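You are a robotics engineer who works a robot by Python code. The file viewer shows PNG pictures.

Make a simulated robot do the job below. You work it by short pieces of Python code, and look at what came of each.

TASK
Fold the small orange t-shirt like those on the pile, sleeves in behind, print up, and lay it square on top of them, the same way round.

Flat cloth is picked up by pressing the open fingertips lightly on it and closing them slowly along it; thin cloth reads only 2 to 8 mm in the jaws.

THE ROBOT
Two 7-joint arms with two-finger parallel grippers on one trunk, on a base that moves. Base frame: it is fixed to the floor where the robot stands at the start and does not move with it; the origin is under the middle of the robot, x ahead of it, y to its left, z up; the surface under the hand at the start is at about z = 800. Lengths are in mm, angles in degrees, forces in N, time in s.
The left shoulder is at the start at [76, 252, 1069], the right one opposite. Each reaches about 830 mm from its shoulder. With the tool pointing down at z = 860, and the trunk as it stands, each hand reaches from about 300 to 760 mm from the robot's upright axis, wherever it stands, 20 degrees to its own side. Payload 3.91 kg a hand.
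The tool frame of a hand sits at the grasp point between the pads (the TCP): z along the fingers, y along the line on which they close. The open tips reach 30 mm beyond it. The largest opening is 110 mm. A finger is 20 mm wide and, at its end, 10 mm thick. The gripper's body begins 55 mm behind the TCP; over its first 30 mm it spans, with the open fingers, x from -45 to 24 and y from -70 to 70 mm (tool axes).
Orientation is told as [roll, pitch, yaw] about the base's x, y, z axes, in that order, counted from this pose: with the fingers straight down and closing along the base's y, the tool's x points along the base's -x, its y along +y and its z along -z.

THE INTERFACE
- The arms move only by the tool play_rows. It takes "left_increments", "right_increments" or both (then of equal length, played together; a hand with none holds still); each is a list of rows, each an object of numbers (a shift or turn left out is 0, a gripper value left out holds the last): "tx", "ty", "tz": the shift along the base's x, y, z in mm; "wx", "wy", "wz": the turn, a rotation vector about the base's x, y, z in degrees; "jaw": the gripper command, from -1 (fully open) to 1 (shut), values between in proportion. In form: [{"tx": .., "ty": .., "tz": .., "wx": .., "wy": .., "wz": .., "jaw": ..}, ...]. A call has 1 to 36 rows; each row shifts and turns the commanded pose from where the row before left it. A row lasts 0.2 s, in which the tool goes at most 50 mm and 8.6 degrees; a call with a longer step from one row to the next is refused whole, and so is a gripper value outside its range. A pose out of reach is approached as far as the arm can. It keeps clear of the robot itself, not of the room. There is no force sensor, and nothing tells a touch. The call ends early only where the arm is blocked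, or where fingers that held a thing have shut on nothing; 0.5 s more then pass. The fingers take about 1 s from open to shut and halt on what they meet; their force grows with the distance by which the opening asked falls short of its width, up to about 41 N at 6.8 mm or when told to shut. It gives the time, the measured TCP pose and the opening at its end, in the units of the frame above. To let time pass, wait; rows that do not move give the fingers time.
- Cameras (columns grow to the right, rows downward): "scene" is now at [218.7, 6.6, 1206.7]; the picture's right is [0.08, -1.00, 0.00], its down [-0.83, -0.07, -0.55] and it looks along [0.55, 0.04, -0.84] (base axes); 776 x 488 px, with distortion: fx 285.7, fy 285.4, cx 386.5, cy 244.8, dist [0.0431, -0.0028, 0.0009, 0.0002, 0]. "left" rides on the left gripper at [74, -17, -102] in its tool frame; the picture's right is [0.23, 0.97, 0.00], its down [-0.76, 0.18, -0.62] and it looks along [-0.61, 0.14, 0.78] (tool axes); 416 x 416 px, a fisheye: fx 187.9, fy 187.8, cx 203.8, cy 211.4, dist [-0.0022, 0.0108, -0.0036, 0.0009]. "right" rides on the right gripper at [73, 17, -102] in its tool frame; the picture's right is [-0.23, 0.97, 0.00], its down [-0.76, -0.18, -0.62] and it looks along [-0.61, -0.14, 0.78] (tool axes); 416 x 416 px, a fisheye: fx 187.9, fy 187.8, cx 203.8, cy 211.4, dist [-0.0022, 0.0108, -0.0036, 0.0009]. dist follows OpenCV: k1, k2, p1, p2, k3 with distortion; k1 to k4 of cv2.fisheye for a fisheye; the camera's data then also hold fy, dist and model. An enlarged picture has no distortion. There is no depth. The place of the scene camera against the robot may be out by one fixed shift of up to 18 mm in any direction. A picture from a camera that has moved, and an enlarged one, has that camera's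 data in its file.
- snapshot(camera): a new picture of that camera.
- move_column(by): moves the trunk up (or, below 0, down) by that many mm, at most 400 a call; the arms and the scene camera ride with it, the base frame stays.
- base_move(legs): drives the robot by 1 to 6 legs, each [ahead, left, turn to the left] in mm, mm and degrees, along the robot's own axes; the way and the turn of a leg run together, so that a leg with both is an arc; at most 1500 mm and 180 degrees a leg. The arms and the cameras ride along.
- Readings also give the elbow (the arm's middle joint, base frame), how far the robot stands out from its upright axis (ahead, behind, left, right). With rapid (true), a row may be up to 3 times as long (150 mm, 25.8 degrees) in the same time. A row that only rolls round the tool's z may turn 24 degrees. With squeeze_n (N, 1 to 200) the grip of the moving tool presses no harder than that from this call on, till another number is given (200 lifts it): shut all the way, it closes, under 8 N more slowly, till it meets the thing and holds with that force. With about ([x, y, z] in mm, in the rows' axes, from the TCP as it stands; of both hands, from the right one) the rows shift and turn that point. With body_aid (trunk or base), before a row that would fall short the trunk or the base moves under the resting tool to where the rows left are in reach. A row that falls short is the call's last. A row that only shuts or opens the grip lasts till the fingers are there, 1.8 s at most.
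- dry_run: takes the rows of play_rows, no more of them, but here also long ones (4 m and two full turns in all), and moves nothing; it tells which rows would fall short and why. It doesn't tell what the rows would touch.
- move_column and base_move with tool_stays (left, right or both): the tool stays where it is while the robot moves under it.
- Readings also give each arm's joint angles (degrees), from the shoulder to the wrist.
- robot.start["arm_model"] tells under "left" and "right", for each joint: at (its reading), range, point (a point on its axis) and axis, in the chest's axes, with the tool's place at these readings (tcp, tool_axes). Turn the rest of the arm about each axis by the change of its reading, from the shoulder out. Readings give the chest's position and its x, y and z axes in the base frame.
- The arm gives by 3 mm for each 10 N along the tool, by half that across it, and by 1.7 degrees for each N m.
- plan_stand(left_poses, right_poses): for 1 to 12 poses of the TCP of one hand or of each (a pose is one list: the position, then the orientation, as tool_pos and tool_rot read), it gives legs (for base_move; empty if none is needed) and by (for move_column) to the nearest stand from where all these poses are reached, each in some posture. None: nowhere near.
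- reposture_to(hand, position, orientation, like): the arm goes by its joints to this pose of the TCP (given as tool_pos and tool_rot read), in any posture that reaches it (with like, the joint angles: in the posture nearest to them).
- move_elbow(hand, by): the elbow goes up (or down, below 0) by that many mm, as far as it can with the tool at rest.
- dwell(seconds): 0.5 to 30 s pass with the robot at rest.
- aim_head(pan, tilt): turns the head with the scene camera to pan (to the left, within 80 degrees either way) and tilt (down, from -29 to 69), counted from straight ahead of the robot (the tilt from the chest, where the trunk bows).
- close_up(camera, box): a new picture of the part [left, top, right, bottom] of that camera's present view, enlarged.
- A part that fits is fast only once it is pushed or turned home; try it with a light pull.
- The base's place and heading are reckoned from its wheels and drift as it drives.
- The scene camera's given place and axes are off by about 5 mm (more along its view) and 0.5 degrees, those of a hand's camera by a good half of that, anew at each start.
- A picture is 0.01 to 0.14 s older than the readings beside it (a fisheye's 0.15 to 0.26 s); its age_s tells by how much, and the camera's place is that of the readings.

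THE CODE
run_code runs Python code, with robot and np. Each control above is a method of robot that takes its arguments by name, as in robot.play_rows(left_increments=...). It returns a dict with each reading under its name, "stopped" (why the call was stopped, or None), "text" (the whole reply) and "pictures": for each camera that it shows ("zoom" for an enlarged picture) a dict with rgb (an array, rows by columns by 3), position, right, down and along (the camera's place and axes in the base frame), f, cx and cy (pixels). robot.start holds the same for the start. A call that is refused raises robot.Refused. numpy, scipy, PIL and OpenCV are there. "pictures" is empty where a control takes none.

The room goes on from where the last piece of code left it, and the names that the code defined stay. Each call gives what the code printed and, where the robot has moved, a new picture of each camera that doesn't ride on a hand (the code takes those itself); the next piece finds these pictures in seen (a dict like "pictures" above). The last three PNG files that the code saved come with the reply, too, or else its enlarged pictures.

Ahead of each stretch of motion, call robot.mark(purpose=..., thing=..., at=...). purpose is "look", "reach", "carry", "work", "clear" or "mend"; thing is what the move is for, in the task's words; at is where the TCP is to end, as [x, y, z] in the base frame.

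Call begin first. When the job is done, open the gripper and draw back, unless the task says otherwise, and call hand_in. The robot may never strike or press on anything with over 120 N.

Request:
begin()

```text
The code runs in /workdir/runs/start0.
t: 0.0
left_tool_pos: [488.0, 260.0, 1080.6]
left_tool_rot: [-0.3, 0.1, 0.1]
left_grip_width: 110.1
left_joint angles: [153.5, 48.3, -97.6, 99.7, -66.2, 102.1, -127.3]
left_elbow: [285.0, 480.9, 1193.0]
right_tool_pos: [415.8, -114.7, 1079.7]
right_tool_rot: [0.4, -0.2, -0.5]
right_grip_width: 110.1
right_joint angles: [152.2, 33.0, -89.7, 109.9, -60.3, 96.4, -100.7]
right_elbow: [331.0, -408.0, 1218.0]
trunk travel left (down, up): [-332.0, 182.0]
robot x, y, heading: [-1.1, -1.9, 0.1]
stands out: [540.0, 310.0, 550.0, 470.0]
chest position: [59.0, 0.1, 1079.7]
chest axes: [[0.8496, 0.0, -0.5275], [0.0, 1.0, 0.0], [0.5275, 0.0, 0.8496]]
head pan, tilt: [4.7, 56.6]
at 0 s; pictures: scene
```

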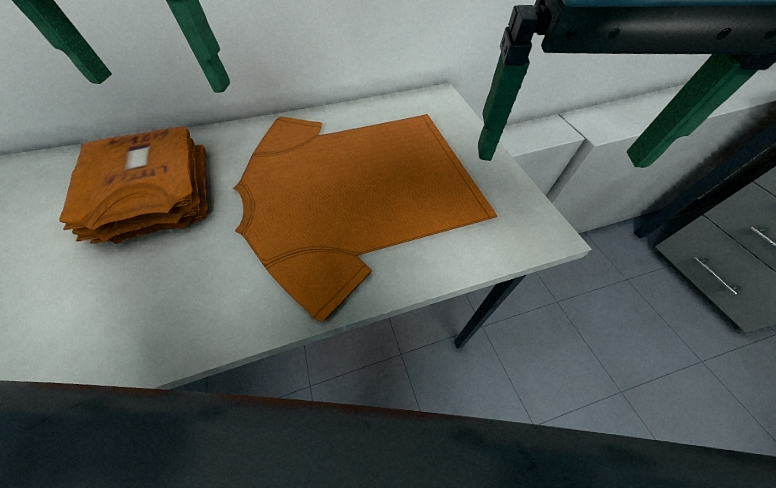

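```python
import numpy as np, cv2, pickle
from PIL import Image
print(robot.start.keys())
s=robot.start['pictures']['scene']
print({k:v for k,v in s.items() if k!='rgb'})
print(robot.start['arm_model'])
def save(p,n):
    Image.fromarray(np.asarray(p['rgb']).astype(np.uint8)).save(n)
z1=robot.close_up(camera='scene',box=[40,100,240,260])
print(z1['text'])
zp=z1['pictures']['zoom']; print({k:v for k,v in zp.items() if k!='rgb'}, zp['rgb'].shape)
save(zp,'pile.png')
z2=robot.close_up(camera='scene',box=[215,85,515,335])
zs=z2['pictures']['zoom']; save(zs,'shirt.png')
L=robot.snapshot(camera='left')['pictures']['left']; R=robot.snapshot(camera='right')['pictures']['right']
Image.fromarray(np.hstack([L['rgb'],R['rgb']])).resize((1664,832)).save('hands.png')
print({k:v for k,v in L.items() if k!='rgb'})
print({k:v for k,v in R.items() if k!='rgb'})
```

```text
dict_keys(['stopped', 'text', 't', 'left_tool_pos', 'left_tool_rot', 'left_grip_width', 'left_joint angles', 'left_elbow', 'right_tool_pos', 'right_tool_rot', 'right_grip_width', 'right_joint angles', 'right_elbow', 'trunk travel left (down, up)', 'robot x, y, heading', 'stands out', 'chest position', 'chest axes', 'head pan, tilt', 'pictures', 'arm_model'])
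{'position': array([ 218.7,    6.6, 1206.7]), 'right': array([ 0.0813, -0.9967,  0.    ]), 'down': array([-0.8326, -0.0679, -0.5498]), 'along': array([ 0.5479,  0.0447, -0.8353]), 'f': 285.7, 'cx': 386.5, 'cy': 244.8, 'fy': 285.4, 'dist': array([ 0.0431, -0.0028,  0.0009,  0.0002,  0.    ]), 'model': 'radial', 'age_s': 0.042}
{'left': {'at': [153.49, 48.29, -97.59, 99.73, -66.2, 102.1, -127.26], 'range': [[-66.0, 170.0], [-23.0, 147.0], [-147.0, 147.0], [2.0, 144.0], [-164.0, 164.0], [-115.0, 115.0], [-172.0, 172.0]], 'point': [[20.0, 182.0, 0.0], [20.0, 252.0, 0.0], [49.6, 326.5, 59.4], [132.3, 480.7, 216.2], [181.8, 423.1, 285.5], [263.7, 261.0, 388.7], [292.7, 260.7, 341.9]], 'axis': [[0.0, -1.0, 0.0], [-0.8949, 0.0, 0.4463], [-0.2969, -0.7465, -0.5954], [0.843, 0.0879, -0.5306], [-0.3918, 0.7761, -0.494], [0.6773, 0.6068, 0.416], [-0.5267, 0.0051, 0.85]], 'slides': [False, False, False, False, False, False, False], 'tcp': [363.8, 260.0, 227.2], 'tool_axes': [[-0.85, -0.0017, -0.5267], [0.0013, 1.0, -0.0053], [0.5267, -0.0051, -0.85]]}, 'right': {'at': [152.15, 33.04, -89.65, 109.91, -60.3, 96.44, -100.73], 'range': [[-66.0, 170.0], [-23.0, 147.0], [-147.0, 147.0], [2.0, 144.0], [-164.0, 164.0], [-115.0, 115.0], [-172.0, 172.0]], 'point': [[20.0, -182.0, 0.0], [20.0, -252.0, 0.0], [59.1, -306.4, 74.0], [157.8, -408.3, 261.2], [181.3, -319.4, 307.1], [202.5, -116.0, 349.6], [231.6, -115.6, 303.0]], 'axis': [[0.0, -1.0, 0.0], [0.8842, 0.0, -0.4671], [0.3916, -0.5452, 0.7412], [-0.8857, -0.0051, 0.4642], [0.1011, 0.9738, 0.2036], [-0.8324, 0.1949, -0.5188], [0.5301, 0.0069, -0.8479]], 'slides': [False, False, False, False, False, False, False], 'tcp': [303.2, -114.7, 188.5], 'tool_axes': [[-0.8479, 0.0088, -0.5301], [0.0038, 0.9999, 0.0105], [0.5301, 0.0069, -0.8479]]}}
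3.10 times; it has an f, cx and cy of its own
{'position': array([ 218.7,    6.6, 1206.7]), 'right': array([ 0.0813, -0.9967,  0.    ]), 'down': array([-0.8326, -0.0679, -0.5498]), 'along': array([ 0.5479,  0.0447, -0.8353]), 'f': 885.4, 'cx': 1121.2, 'cy': 441.0, 'age_s': 0.042} (487, 776, 3)
{'position': array([ 414. ,  244.2, 1183.7]), 'right': array([-0.2285,  0.9736, -0.0057]), 'down': array([0.762 , 0.1825, 0.6214]), 'along': array([ 0.606 ,  0.1377, -0.7835]), 'f': 187.9, 'cx': 203.8, 'cy': 211.4, 'fy': 187.8, 'dist': array([-0.0022,  0.0108, -0.0036,  0.0009]), 'model': 'fisheye', 'age_s': 0.233}
{'position': array([ 342.8,  -97.8, 1182.4]), 'right': array([0.2363, 0.9717, 0.0065]), 'down': array([ 0.7579, -0.1885,  0.6245]), 'along': array([ 0.6081, -0.1426, -0.7809]), 'f': 187.9, 'cx': 203.8, 'cy': 211.4, 'fy': 187.8, 'dist': array([-0.0022,  0.0108, -0.0036,  0.0009]), 'model': 'fisheye', 'age_s': 0.203}
at 0 s; pictures: pile.png, shirt.png, hands.png
```

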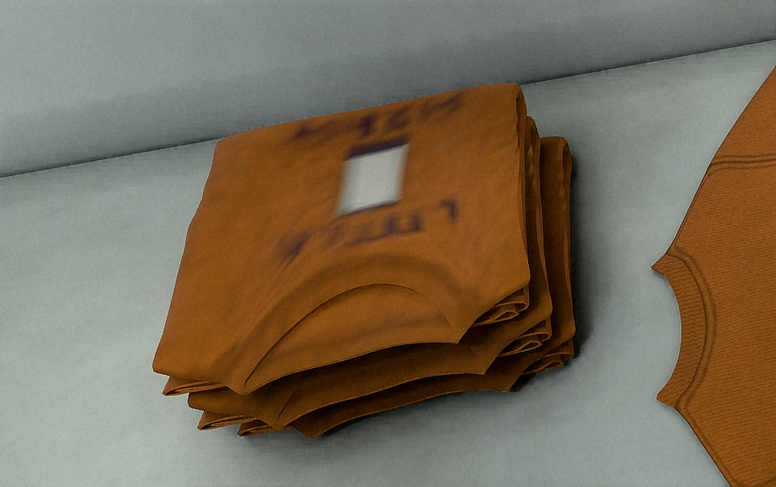

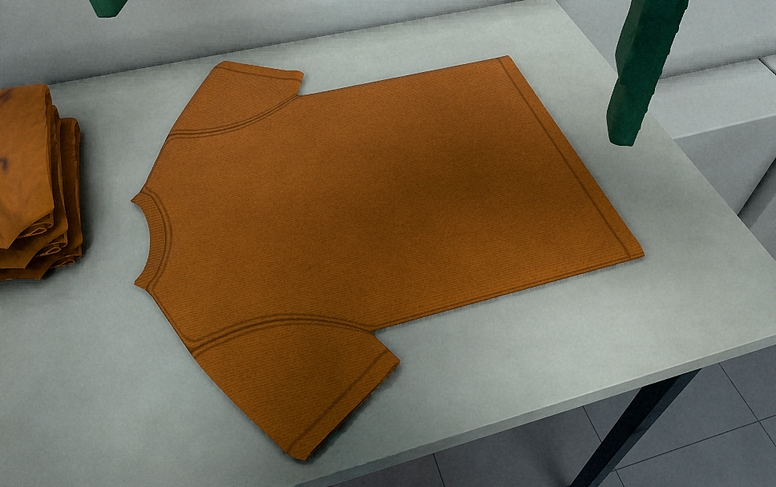

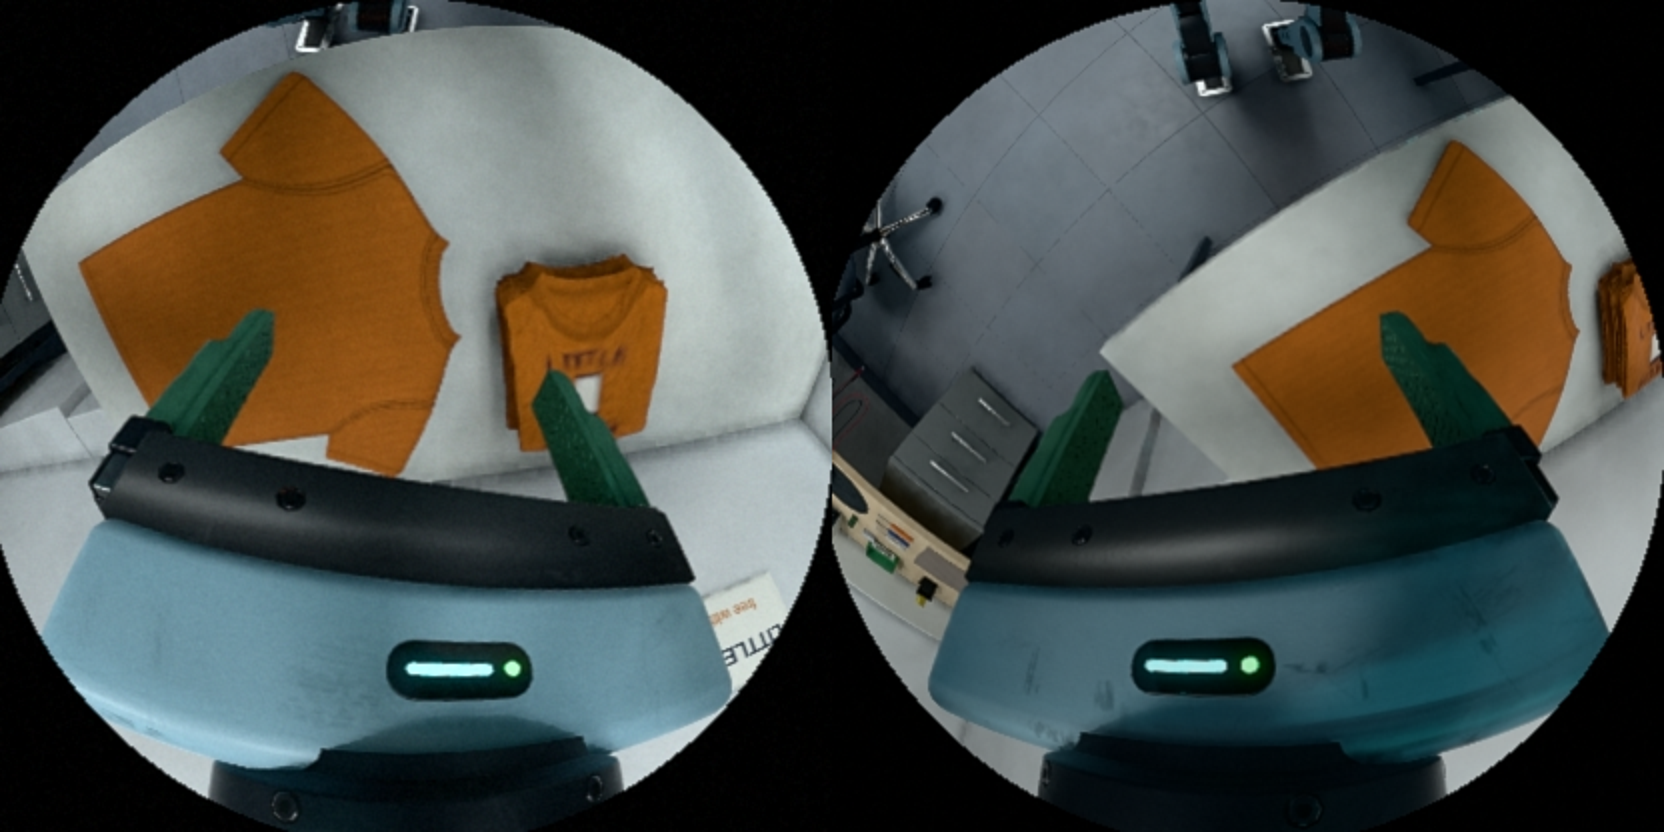

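```python
def proj(p,P):
    P=np.asarray(P,float); sh=P.shape[:-1]; P=P.reshape(-1,3)-p['position']
    X=P@p['right'];Y=P@p['down'];Z=P@p['along']
    m=p.get('model',None); f=p['f']; fy=p.get('fy',f)
    if m=='fisheye':
        r=np.hypot(X,Y); th=np.arctan2(r,Z); k=p['dist']
        td=th*(1+k[0]*th**2+k[1]*th**4+k[2]*th**6+k[3]*th**8)
        x=X/np.maximum(r,1e-9)*td; y=Y/np.maximum(r,1e-9)*td
    else:
        Z=np.where(Z<1,1,Z)
        x=X/Z;y=Y/Z
        if m=='radial':
            k1,k2,p1,p2,k3=p['dist']; r2=x*x+y*y; 
            r2=np.minimum(r2,4)
            c=1+k1*r2+k2*r2**2+k3*r2**3
            x,y=x*c+2*p1*x*y+p2*(r2+2*x*x), y*c+p1*(r2+2*y*y)+2*p2*x*y
    return np.stack([f*x+p['cx'],fy*y+p['cy']],-1).reshape(sh+(2,))
def ray(p,u,v):
    m=p.get('model',None); f=p['f']; fy=p.get('fy',f)
    x=(u-p['cx'])/f; y=(v-p['cy'])/fy
    if m=='fisheye':
        td=np.hypot(x,y); th=td; k=p['dist']
        for i in range(20): th=td/(1+k[0]*th**2+k[1]*th**4+k[2]*th**6+k[3]*th**8)
        d=np.array([x/td*np.sin(th),y/td*np.sin(th),np.cos(th)])
    else:
        if m=='radial':
            K=np.array([[f,0,p['cx']],[0,fy,p['cy']],[0,0,1]])
            x,y=cv2.undistortPoints(np.array([[[u,v]]],float),K,np.array(p['dist']))[0,0]
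        d=np.array([x,y,1.])
    w=d[0]*p['right']+d[1]*p['down']+d[2]*p['along']
    return w/np.linalg.norm(w)
def onz(p,u,v,z):
    d=ray(p,u,v); return p['position']+d*(z-p['position'][2])/d[2]
def tri(obs):
    A=np.zeros((3,3));b=np.zeros(3)
    for p,u,v in obs:
        d=ray(p,u,v);M=np.eye(3)-np.outer(d,d);A+=M;b+=M@p['position']
    X=np.linalg.solve(A,b)
    return X,[round(float(np.linalg.norm(np.cross(ray(p,u,v),X-p['position']))),1) for p,u,v in obs]
def top(p,z,x0=200,x1=850,y0=-300,y1=650,sc=1.0,grid=50):
    xs=x1-np.arange(int((x1-x0)*sc))/sc; ys=y1-np.arange(int((y1-y0)*sc))/sc
    Xg,Yg=np.meshgrid(xs,ys,indexing='ij')
    uv=proj(p,np.stack([Xg,Yg,np.full_like(Xg,z)],-1)).astype(np.float32)
    im=cv2.remap(np.asarray(p['rgb']).astype(np.uint8),uv[...,0],uv[...,1],cv2.INTER_CUBIC)
    im=np.ascontiguousarray(im)
    if grid:
        ov=im.copy()
        for x in range(int(np.ceil(x0/grid)*grid),x1+1,grid):
            r=int((x1-x)*sc); cv2.line(ov,(0,r),(im.shape[1],r),(0,255,255),1); cv2.putText(im,str(x),(2,r-2),0,0.4,(255,255,0),1);cv2.putText(ov,str(x),(2,r-2),0,0.4,(255,255,0),1)
        for y in range(int(np.ceil(y0/grid)*grid),y1+1,grid):
            c=int((y1-y)*sc); cv2.line(ov,(c,0),(c,im.shape[0]),(0,255,255),1); cv2.putText(im,str(y),(c+2,12),0,0.4,(255,255,0),1);cv2.putText(ov,str(y),(c+2,12),0,0.4,(255,255,0),1)
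        im=cv2.addWeighted(im,0.75,ov,0.25,0)
    return im
np.set_printoptions(precision=1,suppress=True)
S0=s;L0=L;R0=R
Image.fromarray(top(s,800,sc=1.3)).save('t1.png')
Image.fromarray(top(L,800,sc=1.3)).save('t2.png')
Image.fromarray(top(R,800,sc=1.3)).save('t3.png')
def h(u,v): return (u/2-0.25,v/2-0.25)
for n,a,b,c in [('hem near',(644,257),(80,264),(1233-832,367)),('near sleeve top',(303,461),(296,71),(1455-832,139)),('near sleeve bot',(400,361),(220,153),(1408-832,222)),('armpit',(374,332),(242,179),(1430-832,246)),('collar near',(134,284),(449,241),(1572-832,265)),('collar far',(131,201),(461,336),(1580-832,332))]:
    print(n,tri([(zs,*a),(L,*h(*b)),(R,*h(*c))]), tri([(L,*h(*b)),(R,*h(*c))])[0], onz(zs,*a,800),onz(L,*h(*b),800),onz(R,*h(*c),800))
```

```text
hem near (array([ 550.2, -156.4,  810.4]), [4.1, 2.4, 2.2]) [ 549.7 -154.   810.2] [ 561.1 -165.2  800. ] [ 552.5 -164.2  800. ] [ 556.5 -155.7  800. ]
near sleeve top (array([335.9, 114.9, 818.4]), [10.3, 7.0, 4.1]) [333.7 120.6 817.6] [345.8 110.1 800. ] [328.3 114.9 800. ] [334.8 130.6 800. ]
near sleeve bot (array([420.4,  53.2, 818.2]), [8.3, 5.5, 3.3]) [418.8  57.4 816.3] [434.5  47.9 800. ] [418.1  49.4 800. ] [423.1  64.2 800. ]
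armpit (array([447.9,  78.3, 813.7]), [8.7, 6.5, 3.3]) [446.3  82.9 812.4] [460.3  72.9 800. ] [445.1  78.2 800. ] [452.2  88.7 800. ]
collar near (array([477. , 289.6, 820.1]), [9.4, 8.2, 4.1]) [475.2 294.3 821.1] [492.6 293.8 800. ] [474.4 298.2 800. ] [487.5 316.8 800. ]
collar far (array([574.8, 330.5, 818.5]), [9.4, 9.3, 6.5]) [573.  334.6 820.9] [591.7 334.4 800. ] [575.1 340.8 800. ] [593.9 360.7 800. ]
at 0 s; pictures: t1.png, t2.png, t3.png
```

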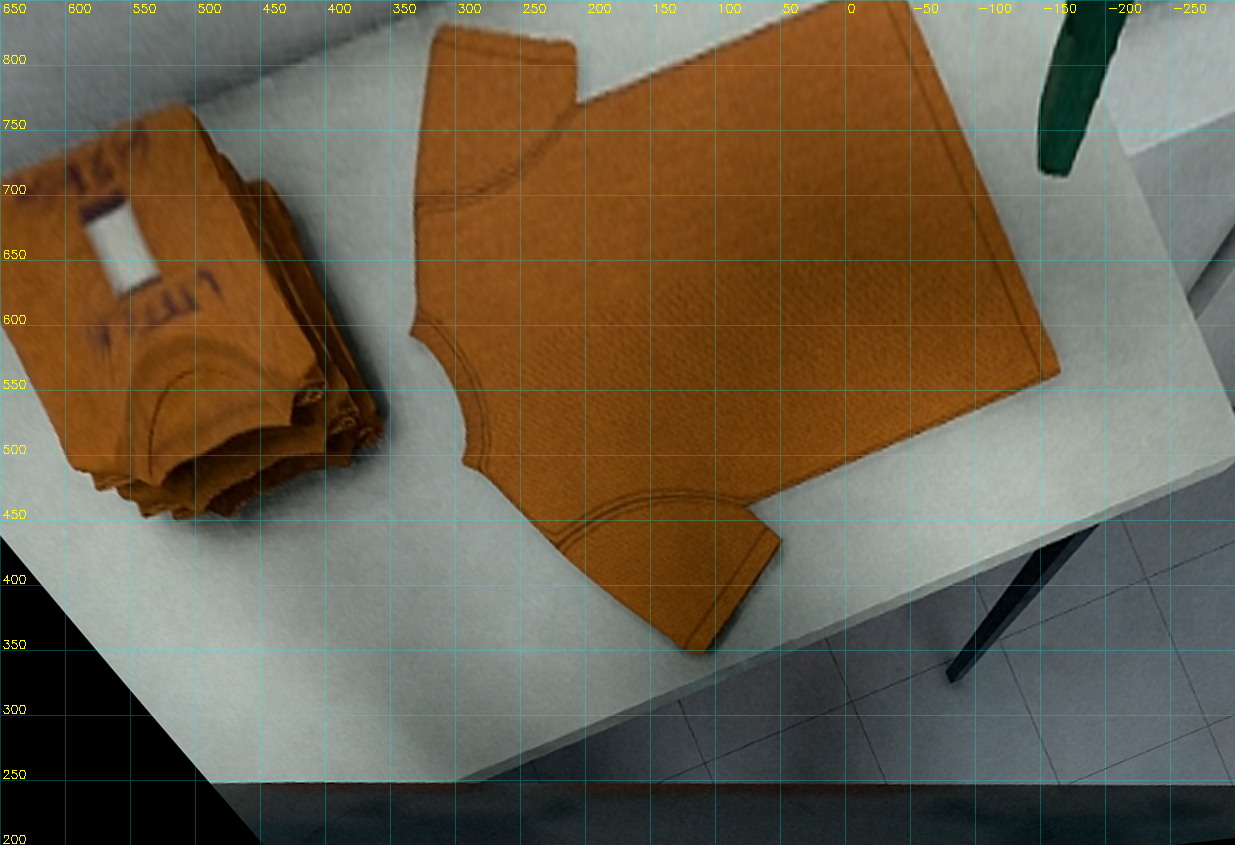

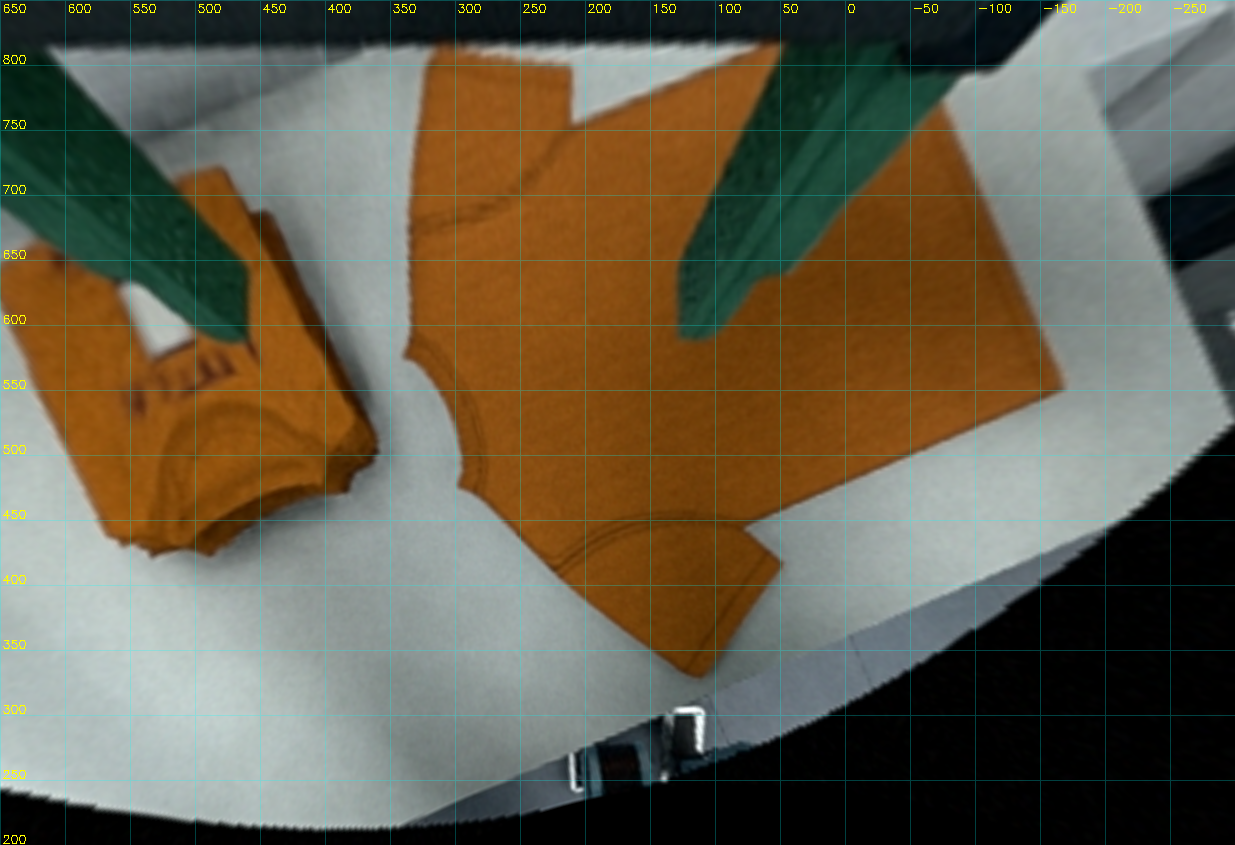

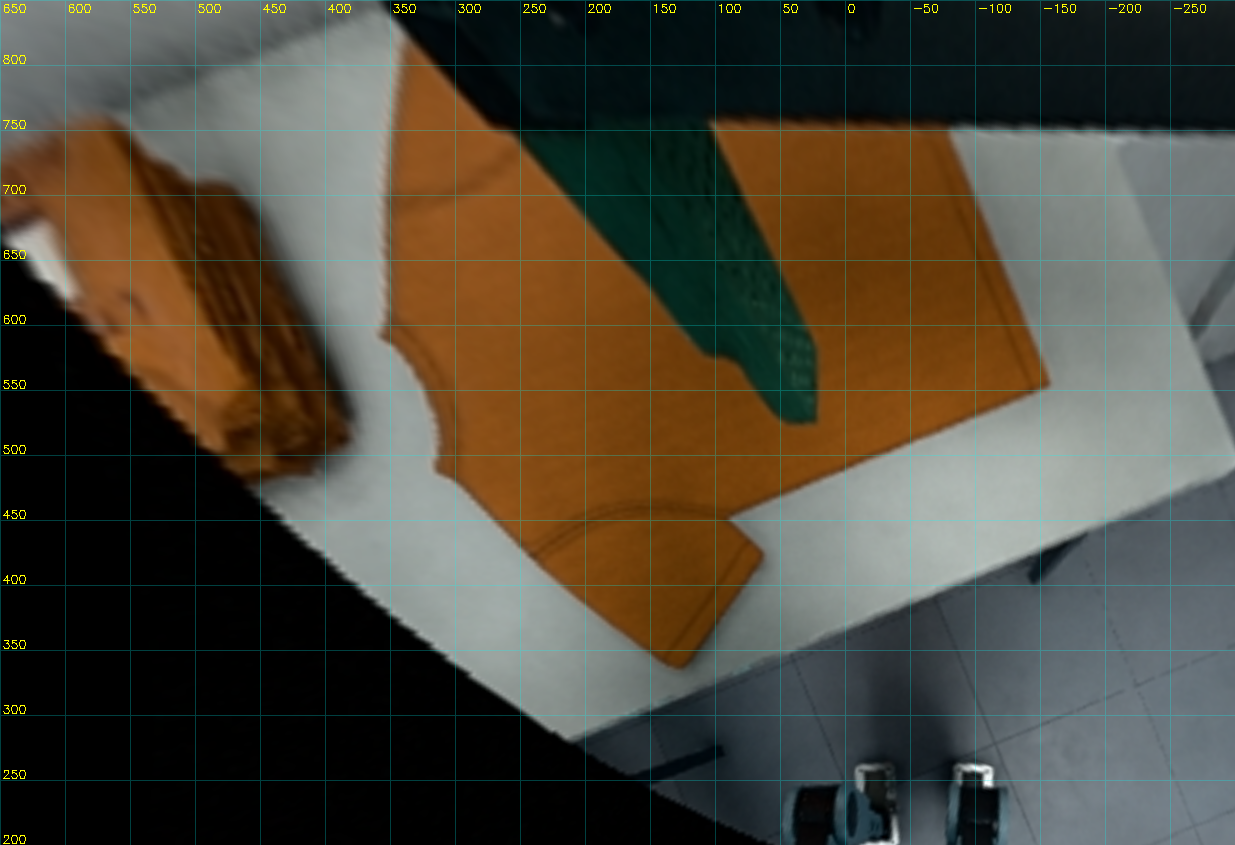

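```python
zl=robot.close_up(camera='left',box=[235,110,355,240])['pictures']['zoom']; save(zl,'a.png')
zp2=robot.close_up(camera='scene',box=[130,165,230,255])['pictures']['zoom']; save(zp2,'b.png')
zr=robot.close_up(camera='right',box=[350,115,416,215])['pictures']['zoom']; save(zr,'c.png')
print(zl['rgb'].shape,zp2['rgb'].shape,zr['rgb'].shape)
```

```text
(416, 416, 3) (487, 776, 3) (416, 416, 3)
at 0 s; pictures: a.png, b.png, c.png
```

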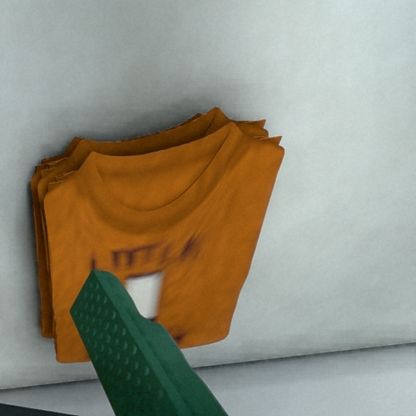

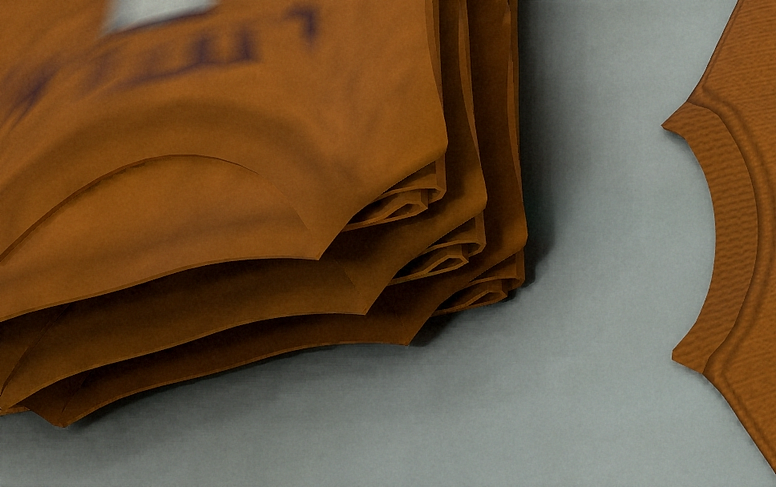

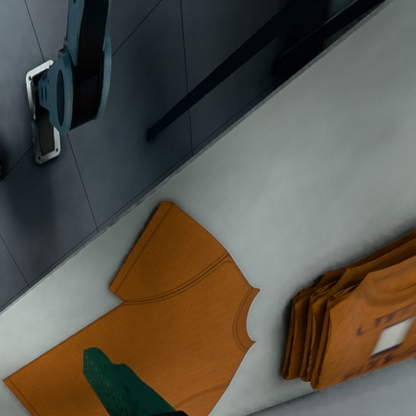

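```python
zl2=robot.close_up(camera='left',box=[30,25,240,245])['pictures']['zoom']
zr2=robot.close_up(camera='right',box=[190,60,390,240])['pictures']['zoom']
def up(p,k,n):
    Image.fromarray(np.asarray(p['rgb']).astype(np.uint8)).resize((int(p['rgb'].shape[1]*k),int(p['rgb'].shape[0]*k)),Image.BICUBIC).save(n)
up(zl2,2.5,'a.png');up(zr2,2.5,'b.png');up(zl,2.5,'c.png')
```

```text
at 0 s; pictures: a.png, b.png, c.png
```

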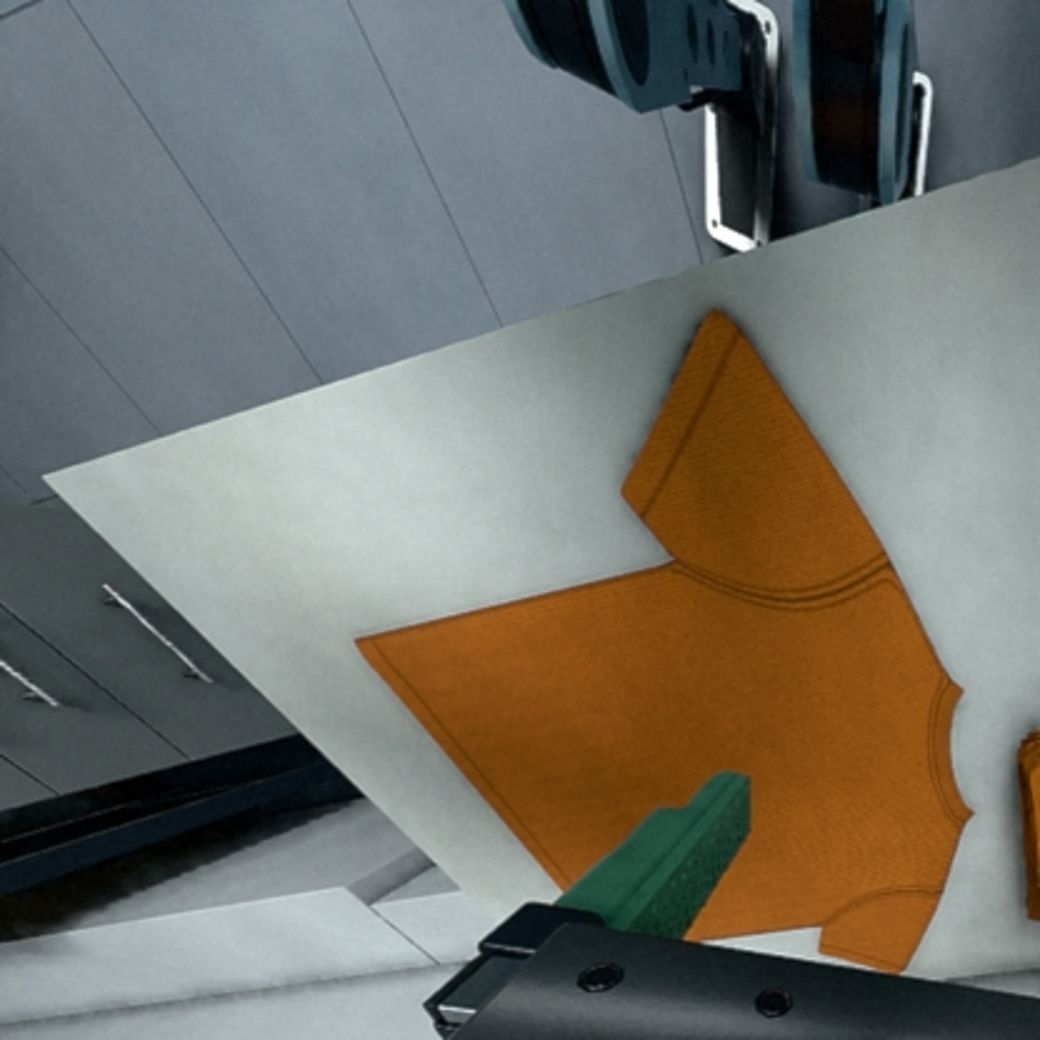

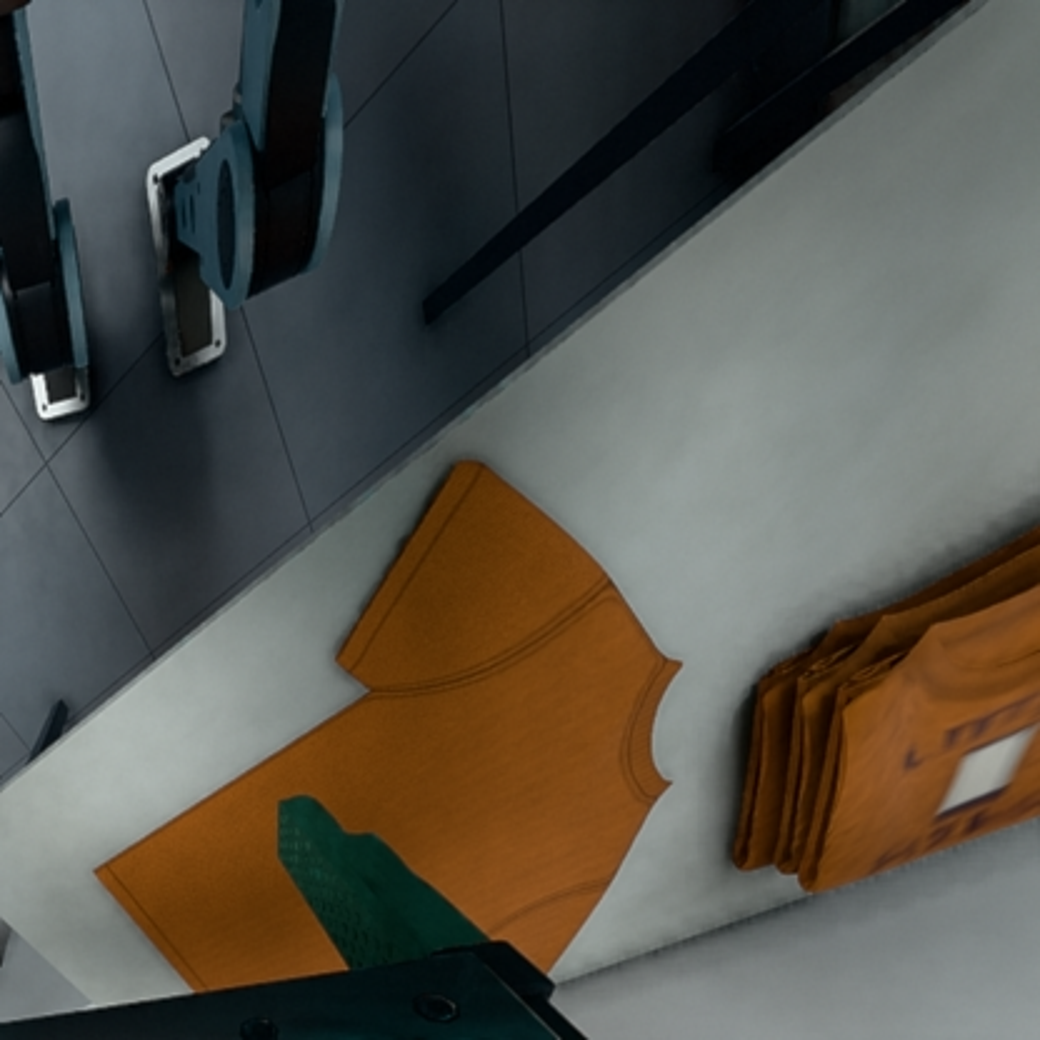

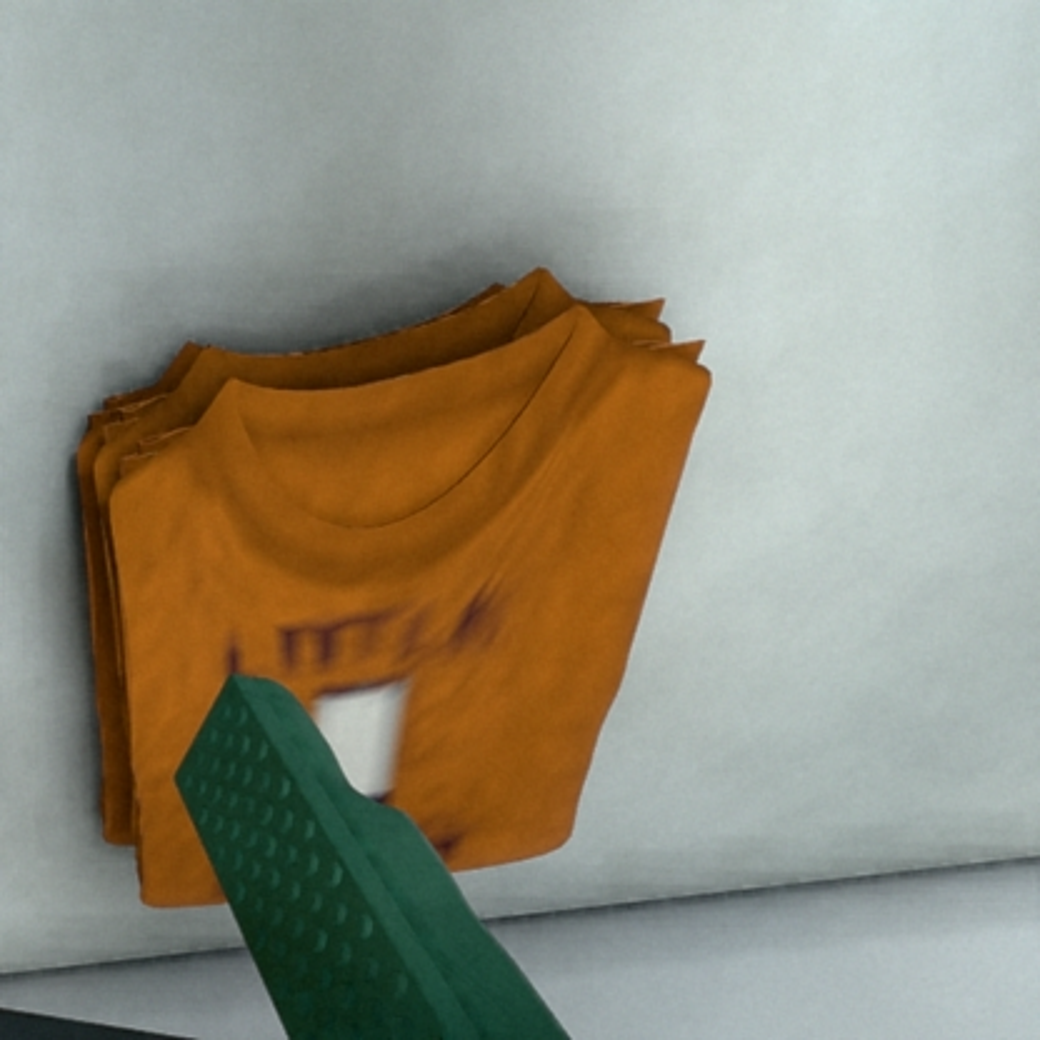

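```python
from scipy.optimize import least_squares
from scipy.spatial.transform import Rotation as Rot
def k(u,v,f=2.5): return ((u+.5)/f-.5,(v+.5)/f-.5)
obs={
'hemN':[('s',zs,644,257),('l',zl2,*k(356,640)),('r',zr2,*k(94,871))],
'slNb':[('s',zs,400,361),('l',zl2,*k(621,491)),('r',zr2,*k(335,659))],
'pitN':[('s',zs,374,332),('l',zl2,*k(673,561)),('r',zr2,*k(369,692))],
'slNt':[('s',zs,303,461),('l',zl2,*k(716,309)),('r',zr2,*k(468,460))],
'shN':[('s',zs,194,356),('l',zl2,*k(888,558)),('r',zr2,*k(608,577))],
'colN':[('s',zs,134,284),('l',zl2,*k(964,691)),('r',zr2,*k(683,662))],
'colF':[('s',zs,131,201),('l',zl2,*k(974,814)),('r',zr2,*k(673,783))],
'pitF':[('s',zs,299,95),('l',zl2,*k(821,927))],
'slFb':[('s',zs,303,72),('l',zl2,*k(819,953))],
'slFt':[('s',zs,222,61),('l',zl2,*k(902,973))],
'hemF':[('s',zs,508,55)],
'tabC':[('s',S0,591,249),('l',zl2,*k(42,476)),('r',R0,*h(1100-832,350))],
'P_colR':[('s',zp,458,343),('l',zl,*k(232,378)),('r',zr2,*k(932,625))],
'P_colL':[('s',zp,246,394),('l',zl,*k(580,305))],
'P_shR':[('s',zp,530,280),('l',zl,*k(112,490)),('r',zr2,*k(844,712))],
'P_shL':[('s',zp,153,369),('l',zl,*k(711,374))],
'P_fR':[('s',zp,519,84),('l',zl,*k(143,903)),('r',zr2,*k(815,889))],
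'P_fL':[('s',zp,218,139),('l',zl,*k(570,842))],
'P_w1':[('s',zp,338,216),('l',zl,*k(410,682)),('r',zr2,*k(1036,727))],
}
def adj(p,d):
    q=dict(p); Rm=Rot.from_rotvec(np.radians(d[3:])).as_matrix()
    q['position']=p['position']+d[:3]
    for a in('right','down','along'): q[a]=Rm@p[a]
    return q
names=list(obs)
def res(x):
    D={'s':x[0:6],'l':x[6:12],'r':x[12:18]}; zt=x[18]; X=x[19:].reshape(-1,3); r=[]
    r+=list(D['s'][:3]/11)+list(D['s'][3:]/0.5)
    for c in 'lr': r+=list(D[c][:3]/3)+list(D[c][3:]/0.4)
    for n,P in zip(names,X):
        for c,p,u,v in obs[n]:
            q=adj(p,D[c]); r+=list(np.cross(ray(q,u,v),P-q['position'])/(2.5 if n[0]=='P' else 1.2))
        if n=='tabC': r.append((P[2]-zt)/0.5)
        elif n[0]!='P': r.append((P[2]-zt-4)/2)
    return np.array(r)
x0=np.r_[np.zeros(18),805,np.concatenate([onz(obs[n][0][1],*obs[n][0][2:],860 if n[0]=='P' else 805) for n in names])]
sol=least_squares(res,x0); x=sol.x
np.set_printoptions(precision=2)
print(sol.cost,x[:18].reshape(3,6),x[18]); C=np.linalg.inv(sol.jac.T@sol.jac); print(np.sqrt(np.diag(C))[:19])
PT=dict(zip(names,x[19:].reshape(-1,3)))
a=PT['hemF']-PT['hemN']; ang=np.degrees(np.arctan2(a[1],a[0])); print('ang',ang)
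mid=(PT['colN']+PT['colF'])/2-(PT['hemN']+PT['hemF'])/2; print(np.degrees(np.arctan2(mid[1],mid[0]))-90)
Rz=Rot.from_euler('z',-ang,degrees=True).as_matrix()
for n in names: print(n,PT[n],Rz@PT[n])
```

```text
12.692900126930683 [[-8.35  8.22  8.3   0.18  0.31  0.02]
 [ 0.67 -1.12  1.33  0.19 -0.37 -0.4 ]
 [-0.05  0.51 -1.94 -0.28  0.08  0.49]] 809.964073353164
[3.63 3.18 2.92 0.24 0.28 0.26 2.52 2.94 2.39 0.22 0.3  0.25 2.5  2.91
 2.38 0.26 0.32 0.25 5.76]
ang 22.66901954937933
22.505358748006756
hemN [ 546.14 -153.02  813.06] [ 444.97 -351.68  813.06]
slNb [418.79  55.93 814.54] [ 407.99 -109.79  814.54]
pitN [446.38  82.16 813.02] [443.56 -96.23 813.02]
slNt [334.04 118.51 814.75] [353.91 -19.38 814.75]
shN [412.18 224.13 813.29] [466.72  47.96 813.29]
colN [477.88 298.17 813.98] [555.88  90.96 813.98]
colF [575.74 338.45 814.34] [661.7   90.41 814.34]
pitF [751.39 209.47 813.45] [774.07 -96.31 813.45]
slFb [792.14 211.95 814.83] [ 812.63 -109.72  814.83]
slFt [807.08 315.89 813.35] [866.48 -19.57 813.35]
hemF [846.13 -27.72 813.96] [ 770.08 -351.68  813.96]
tabC [ 490.4  -296.68  810.03] [ 338.17 -462.76  810.03]
P_colR [471.87 379.36 862.21] [581.63 168.19 862.21]
P_colL [431.23 466.5  863.94] [577.71 264.26 863.94]
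P_shR [511.09 354.79 869.64] [608.34 130.4  869.64]
P_shL [437.92 511.85 870.94] [601.36 303.53 870.94]
P_fR [669.34 434.76 872.52] [785.19 143.2  872.52]
P_fL [599.67 583.64 876.03] [778.28 307.43 876.03]
P_w1 [552.4  487.62 867.73] [697.66 237.05 867.73]
at 0 s; pictures: none, as the robot has not moved
```

```python
DS=x[0:6].copy();DL=x[6:12].copy();DR=x[12:18].copy()
ANG=22.6; RT=Rot.from_euler('z',ANG,degrees=True).as_matrix()
Sc=adj(S0,DS)
for uv in [(0,156),(60,146),(240,120),(380,95),(450,83)]: print('wall',RT.T@onz(Sc,*uv,810))
for uv in [(160,386),(400,306),(591,249)]: print('edge',RT.T@onz(Sc,*uv,810))
Lc=adj(zl,DL)
for uv in [(0,973),(500,917),(1039,857)]: print('wallL',RT.T@onz(Lc,*k(*uv),810))
AM=robot.start['arm_model']
def fk(side,q):
    m=AM[side]; Rm=np.eye(3); t=np.zeros(3); pts=[]
    for i in range(7):
        p=np.array(m['point'][i]); a=np.array(m['axis'][i]); a=a/np.linalg.norm(a)
        pts.append(Rm@p+t)
        Ri=Rot.from_rotvec(a*np.radians(q[i]-m['at'][i])).as_matrix()
        t=t+Rm@(p-Ri@p); Rm=Rm@Ri
    return Rm@np.array(m['tcp'])+t, Rm@np.array(m['tool_axes']).T, np.array(pts)
R0T=np.diag([-1.,1,-1])
def ori(rpy): return Rot.from_euler('xyz',rpy,degrees=True).as_matrix()@R0T
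def rpy(M): return Rot.from_matrix(M@R0T.T).as_euler('xyz',degrees=True)
CH=np.array(robot.start['chest axes']).T; CP=np.array(robot.start['chest position'])
p,M,pts=fk('left',AM['left']['at']); print(CH@p+CP,rpy(CH@M)); print(pts@CH.T+CP)
def ik(side,P,M,stand,q0=None,dz=0):
    # P,M in table frame; stand=(u,v,heading rel. table)
    Rb=Rot.from_euler('z',stand[2],degrees=True).as_matrix()
    Pc=CH.T@(Rb.T@(np.array(P)-[stand[0],stand[1],dz])-CP); Mc=CH.T@Rb.T@M
    m=AM[side]; lo,hi=np.array(m['range']).T; q0=np.array(m['at'] if q0 is None else q0)
    def f(q):
        p,Mm,_=fk(side,q); return np.r_[p-Pc,200*Rot.from_matrix(Mm@Mc.T).as_rotvec(),0.01*(q-q0)]
    r=least_squares(f,np.clip(q0,lo+3.1,hi-3.1),bounds=(lo+3,hi-3)); return r.x,np.linalg.norm(r.fun[:6])
def O(yaw=0,fwd=0,left=0):
    # table frame: yaw about tool axis, then fingers lean forward(+u) / to the left(+v)
    return Rot.from_euler('x',left,degrees=True).as_matrix()@Rot.from_euler('y',-fwd,degrees=True).as_matrix()@Rot.from_euler('z',yaw,degrees=True).as_matrix()@R0T
print(O(0,30)[:,2],O(0,0,30)[:,2])
np.set_printoptions(precision=0)
for st in [(40,-180,0),(90,-180,0)]:
  print(st)
  for side,P,o in [('left',(378,-30,840),(0,0)),('left',(378,-30,840),(0,25)),('left',(378,-30,840),(-90,0)),('left',(665,-30,850),(0,-35)),('left',(665,-30,850),(-90,-35)),('left',(830,-30,840),(0,25)),('left',(550,-30,850),(0,60)),
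    ('right',(460,-335,840),(90,0)),('right',(460,-335,840),(-90,0)),('right',(585,-335,850),(90,-40)),('right',(755,-335,840),(90,0)),('right',(755,-335,840),(45,0)),('right',(630,-335,850),(90,45))]:
    q,e=ik(side,P,O(*o),st); print(side,P,o,q,round(e,1))
```

```text
wall [888.69 515.41 810.  ]
wall [892.68 419.06 810.  ]
wall [885.06  69.47 810.  ]
wall [ 887.19 -270.53  810.  ]
wall [ 881.49 -460.72  810.  ]
edge [338.48 187.38 810.  ]
edge [ 341.97 -132.6   810.  ]
edge [ 339.86 -462.76  810.  ]
wallL [888.58  85.63 810.  ]
wallL [889.25 339.95 810.  ]
wallL [890.16 586.98 810.  ]
[ 487.93  260.1  1080.82] [-0.29  0.05  0.1 ]
[[  75.99  182.1  1069.15]
 [  75.99  252.1  1069.15]
 [ 132.47  326.6  1104.  ]
 [ 285.45  480.8  1193.6 ]
 [ 364.06  423.2  1226.36]
 [ 488.08  261.1  1270.84]
 [ 488.03  260.8  1215.78]]
[ 0.5   0.   -0.87] [ 0.    0.5  -0.87]
(40, -180, 0)
left (378, -30, 840) (0, 0) [ 128.   42. -105.  139.  -95.   79.  -83.] 0.0
left (378, -30, 840) (0, 25) [ 139.   29. -120.  141. -113.   77.  -64.] 42.8
left (378, -30, 840) (-90, 0) [ 156.   28. -134.  140.  -90.   52. -169.] 6.1
left (665, -30, 850) (0, -35) [ 120.   -5. -128.   11.  -45.  112. -166.] 19.9
left (665, -30, 850) (-90, -35) [ 104.   22.  -64.   79.  -87.  112. -169.] 186.8
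left (830, -30, 840) (0, 25) [ 118.   -4. -108.   11.  -80.   59. -163.] 1.2
left (550, -30, 850) (0, 60) [ 146.   20. -144.  132. -161.   78.  -41.] 0.5
right (460, -335, 840) (90, 0) [ 161.   20. -144.  130.  -92.   41. -169.] 36.6
right (460, -335, 840) (-90, 0) [ 129.   41. -106.  123.  -91.   78.   -9.] 0.0
right (585, -335, 850) (90, -40) [ 102.   27.  -66.   88.  -77.  112. -169.] 149.8
right (755, -335, 840) (90, 0) [ 145.   13. -144.   87. -105.   34. -169.] 136.9
right (755, -335, 840) (45, 0) [ 125.   17. -106.   61.  -90.   72. -169.] 64.8
right (630, -335, 850) (90, 45) [ 142.   30. -130.  114. -139.   58. -163.] 0.0
(90, -180, 0)
left (378, -30, 840) (0, 0) [ 139.   35. -117.  141.  -89.   70.  -78.] 23.8
left (378, -30, 840) (0, 25) [ 146.   15. -124.  141. -104.   72.  -53.] 72.9
left (378, -30, 840) (-90, 0) [ 138.   35. -116.  141.  -89.   70. -168.] 23.8
left (665, -30, 850) (0, -35) [ 120.   10. -102.   42.  -63.  110. -147.] 0.0
left (665, -30, 850) (-90, -35) [ 103.   25.  -66.   86.  -83.  112. -169.] 160.8
left (830, -30, 840) (0, 25) [ 125.   15. -109.   55.  -95.   58. -135.] 0.0
left (550, -30, 850) (0, 60) [ 145.   18. -144.  141. -161.   88.  -36.] 1.0
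right (460, -335, 840) (90, 0) [ 161.   22. -142.  136.  -90.   42. -169.] 18.9
right (460, -335, 840) (-90, 0) [ 128.   43. -104.  133.  -94.   79.   -0.] 0.0
right (585, -335, 850) (90, -40) [ 100.   29.  -66.   96.  -75.  112. -169.] 125.2
right (755, -335, 840) (90, 0) [ 148.   15. -144.   95. -102.   36. -169.] 119.6
right (755, -335, 840) (45, 0) [ 124.   21. -103.   69.  -90.   77. -169.] 40.5
right (630, -335, 850) (90, 45) [ 143.   32. -131.  124. -142.   64. -157.] 0.0
at 0 s; pictures: none, as the robot has not moved
```

```python
def chk(st,lst,dz=0):
    print(st,dz); q={'left':None,'right':None}
    for side,P,o in lst:
        qq,e=ik(side,P,O(*o),st,q[side],dz); q[side]=qq; print('  ',side,P,o,qq,round(e,1))
near=[('left',(380,-30,840),(90,0)),('left',(523,-30,980),(90,-20)),('left',(680,-30,850),(90,-35)),
      ('right',(462,-335,840),(-90,0)),('right',(595,-335,850),(-90,-45))]
far=[('left',(835,-30,840),(0,20)),('left',(795,-45,840),(90,0)),('left',(540,-30,850),(0,60)),('left',(540,-30,850),(90,55)),('right',(755,-335,840),(-90,0)),('right',(620,-335,850),(-90,50))]
for st in [(50,-200,0),(70,-150,0),(70,-120,0)]:
    chk(st,near); 
for st in [(70,-150,0),(110,-200,0),(140,-200,0)]:
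    chk(st,far)
```

```text
(50, -200, 0) 0
   left (380, -30, 840) (90, 0) [ 127.   46. -104.  141.  -96.   81.    5.] 1.1
   left (523, -30, 980) (90, -20) [133.  35. -90.  95. -63. 105. -27.] 0.0
   left (680, -30, 850) (90, -35) [ 120.   -3. -127.   11.  -47.  112.  -77.] 21.6
   right (462, -335, 840) (-90, 0) [ 129.   37. -106.  123.  -91.   78.   -5.] 0.0
   right (595, -335, 850) (-90, -45) [ 123.    7. -118.   41.  -44.  112.  -58.] 0.0
(70, -150, 0) 0
   left (380, -30, 840) (90, 0) [ 123.   35. -101.  141.  -97.   83.   16.] 0.0
   left (523, -30, 980) (90, -20) [129.  30. -84.  97. -64. 105. -18.] 0.0
   left (680, -30, 850) (90, -35) [ 120.   -8. -137.   11.  -34.  112.  -73.] 12.7
   right (462, -335, 840) (-90, 0) [ 129.   48. -106.  130.  -93.   79.   -8.] 0.0
   right (595, -335, 850) (-90, -45) [ 121.   19. -108.   56.  -54.  112.  -53.] 0.0
(70, -120, 0) 0
   left (380, -30, 840) (90, 0) [ 123.   29. -100.  138.  -96.   83.   19.] 0.0
   left (523, -30, 980) (90, -20) [128.  25. -83.  94. -64. 105. -15.] 0.0
   left (680, -30, 850) (90, -35) [ 119.  -10. -119.   11.  -50.  112.  -69.] 17.8
   right (462, -335, 840) (-90, 0) [ 129.   54. -106.  131.  -94.   79.  -13.] 0.0
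   right (595, -335, 850) (-90, -45) [ 123.   22. -110.   57.  -54.  112.  -56.] 0.0
(70, -150, 0) 0
   left (835, -30, 840) (0, 20) [ 121.   -2. -108.   22.  -82.   64. -155.] 0.0
   left (795, -45, 840) (90, 0) [ 119.   -8. -103.   11.  -78.   82.  -72.] 17.3
   left (540, -30, 850) (0, 60) [ 135.   23. -131.  137. -161.   92.  -50.] 0.0
   left (540, -30, 850) (90, 55) [ 120.   33. -113.  136. -161.   94.   21.] 0.0
   right (755, -335, 840) (-90, 0) [ 125.   14. -109.   45.  -75.   80.  -61.] 0.0
   right (620, -335, 850) (-90, 50) [ 112.   47.  -97.  125. -155.   76.   -1.] 0.0
(110, -200, 0) 0
   left (835, -30, 840) (0, 20) [ 125.   18. -108.   57.  -91.   62. -138.] 0.0
   left (795, -45, 840) (90, 0) [ 124.   11. -107.   43.  -76.   80.  -59.] 0.0
   left (540, -30, 850) (0, 60) [ 141.   18. -144.  141. -161.   93.  -36.] 28.5
   left (540, -30, 850) (90, 55) [ 128.   35. -125.  141. -161.   94.   30.] 28.1
   right (755, -335, 840) (-90, 0) [ 127.   16. -110.   61.  -76.   77.  -48.] 0.0
   right (620, -335, 850) (-90, 50) [ 117.   39. -104.  130. -155.   86.   10.] 0.0
(140, -200, 0) 0
   left (835, -30, 840) (0, 20) [ 126.   23. -108.   69.  -95.   63. -131.] 0.0
   left (795, -45, 840) (90, 0) [ 126.   17. -108.   58.  -77.   78.  -51.] 0.0
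   left (540, -30, 850) (0, 60) [ 132.   17. -139.  141. -161.  105.  -38.] 48.3
   left (540, -30, 850) (90, 55) [ 121.   31. -121.  141. -161.  104.   30.] 49.4
   right (755, -335, 840) (-90, 0) [ 129.   20. -110.   72.  -78.   76.  -41.] 0.0
   right (620, -335, 850) (-90, 50) [ 118.   38. -107.  135. -155.   90.   15.] 0.0
at 0 s; pictures: none, as the robot has not moved
```

```python
np.set_printoptions(precision=1,suppress=True)
ST=dict(robot.start)
def upd(r):
    for k_,v in r.items():
        if k_ not in('pictures','text'): ST[k_]=v
    return r
def pose(side): return RT.T@np.array(ST[side+'_tool_pos']), RT.T@ori(ST[side+'_tool_rot'])
def show():
    for s_ in('left','right'):
        p,M=pose(s_); print(s_,p,'z',np.round(M[:,2],2).tolist(),'rpyT',rpy(M),'w',ST[s_+'_grip_width'],ST[s_+'_joint angles'])
    b=ST['robot x, y, heading']; print('base T',(RT.T@[b[0],b[1],0])[:2],round(b[2]-ANG,1),'t',ST['t'],'stopped',ST['stopped'],'chest',ST['chest position'])
def leg(u,v,hd):
    b=ST['robot x, y, heading']; d=(RT@[u,v,0])[:2]-b[:2]; th=np.radians(hd+ANG-b[2]); a=np.radians(b[2])+th/2
    l=np.array([[np.cos(a),np.sin(a)],[-np.sin(a),np.cos(a)]])@d/np.sinc(th/2/np.pi)
    return [float(l[0]),float(l[1]),float(np.degrees(th))]
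def mark(purpose,thing,P): robot.mark(purpose=purpose,thing=thing,at=[float(a) for a in RT@np.array(P,float)])
lg=leg(75,-145,0); print(lg)
mark('reach','small orange t-shirt',(563,115,1080))
r=upd(robot.base_move(legs=[lg])); print(r['text']); show()
```

```text
[103.96615421721057, -126.74858882278565, 22.5]
t: 2.1
left_tool_pos: [478.3, 322.3, 1080.8]
left_tool_rot: [-0.3, 0.1, 22.6]
left_grip_width: 110.1
left_joint angles: [153.5, 48.3, -97.6, 99.7, -66.2, 102.1, -127.3]
left_elbow: [205.9, 448.9, 1192.8]
right_tool_pos: [555.2, -51.2, 1079.8]
right_tool_rot: [0.4, -0.2, 22.0]
right_grip_width: 110.1
right_joint angles: [152.2, 33.0, -89.7, 109.9, -60.3, 96.4, -100.7]
right_elbow: [589.0, -355.0, 1218.0]
trunk travel left (down, up): [-332.0, 182.0]
robot x, y, heading: [125.7, -103.2, 22.5]
stands out: [540.0, 310.0, 550.0, 470.0]
chest position: [181.6, -82.2, 1079.8]
chest axes: [[0.7846, 0.3258, -0.5275], [-0.3833, 0.9236, 0.0004], [0.4874, 0.2019, 0.8495]]
head pan, tilt: [4.7, 56.6]
left [ 565.4  113.7 1080.8] z [-0.0, -0.01, -1.0] rpyT [-0.3  0.1 -0. ] w 110.1 [153.5, 48.3, -97.6, 99.7, -66.2, 102.1, -127.3]
right [ 492.9 -260.6 1079.8] z [0.0, 0.01, -1.0] rpyT [ 0.4 -0.2 -0.6] w 110.1 [152.2, 33.0, -89.7, 109.9, -60.3, 96.4, -100.7]
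base T [  76.4 -143.6] -0.1 t 2.1 stopped None chest [181.6, -82.2, 1079.8]
at 2 s; pictures: scene
```

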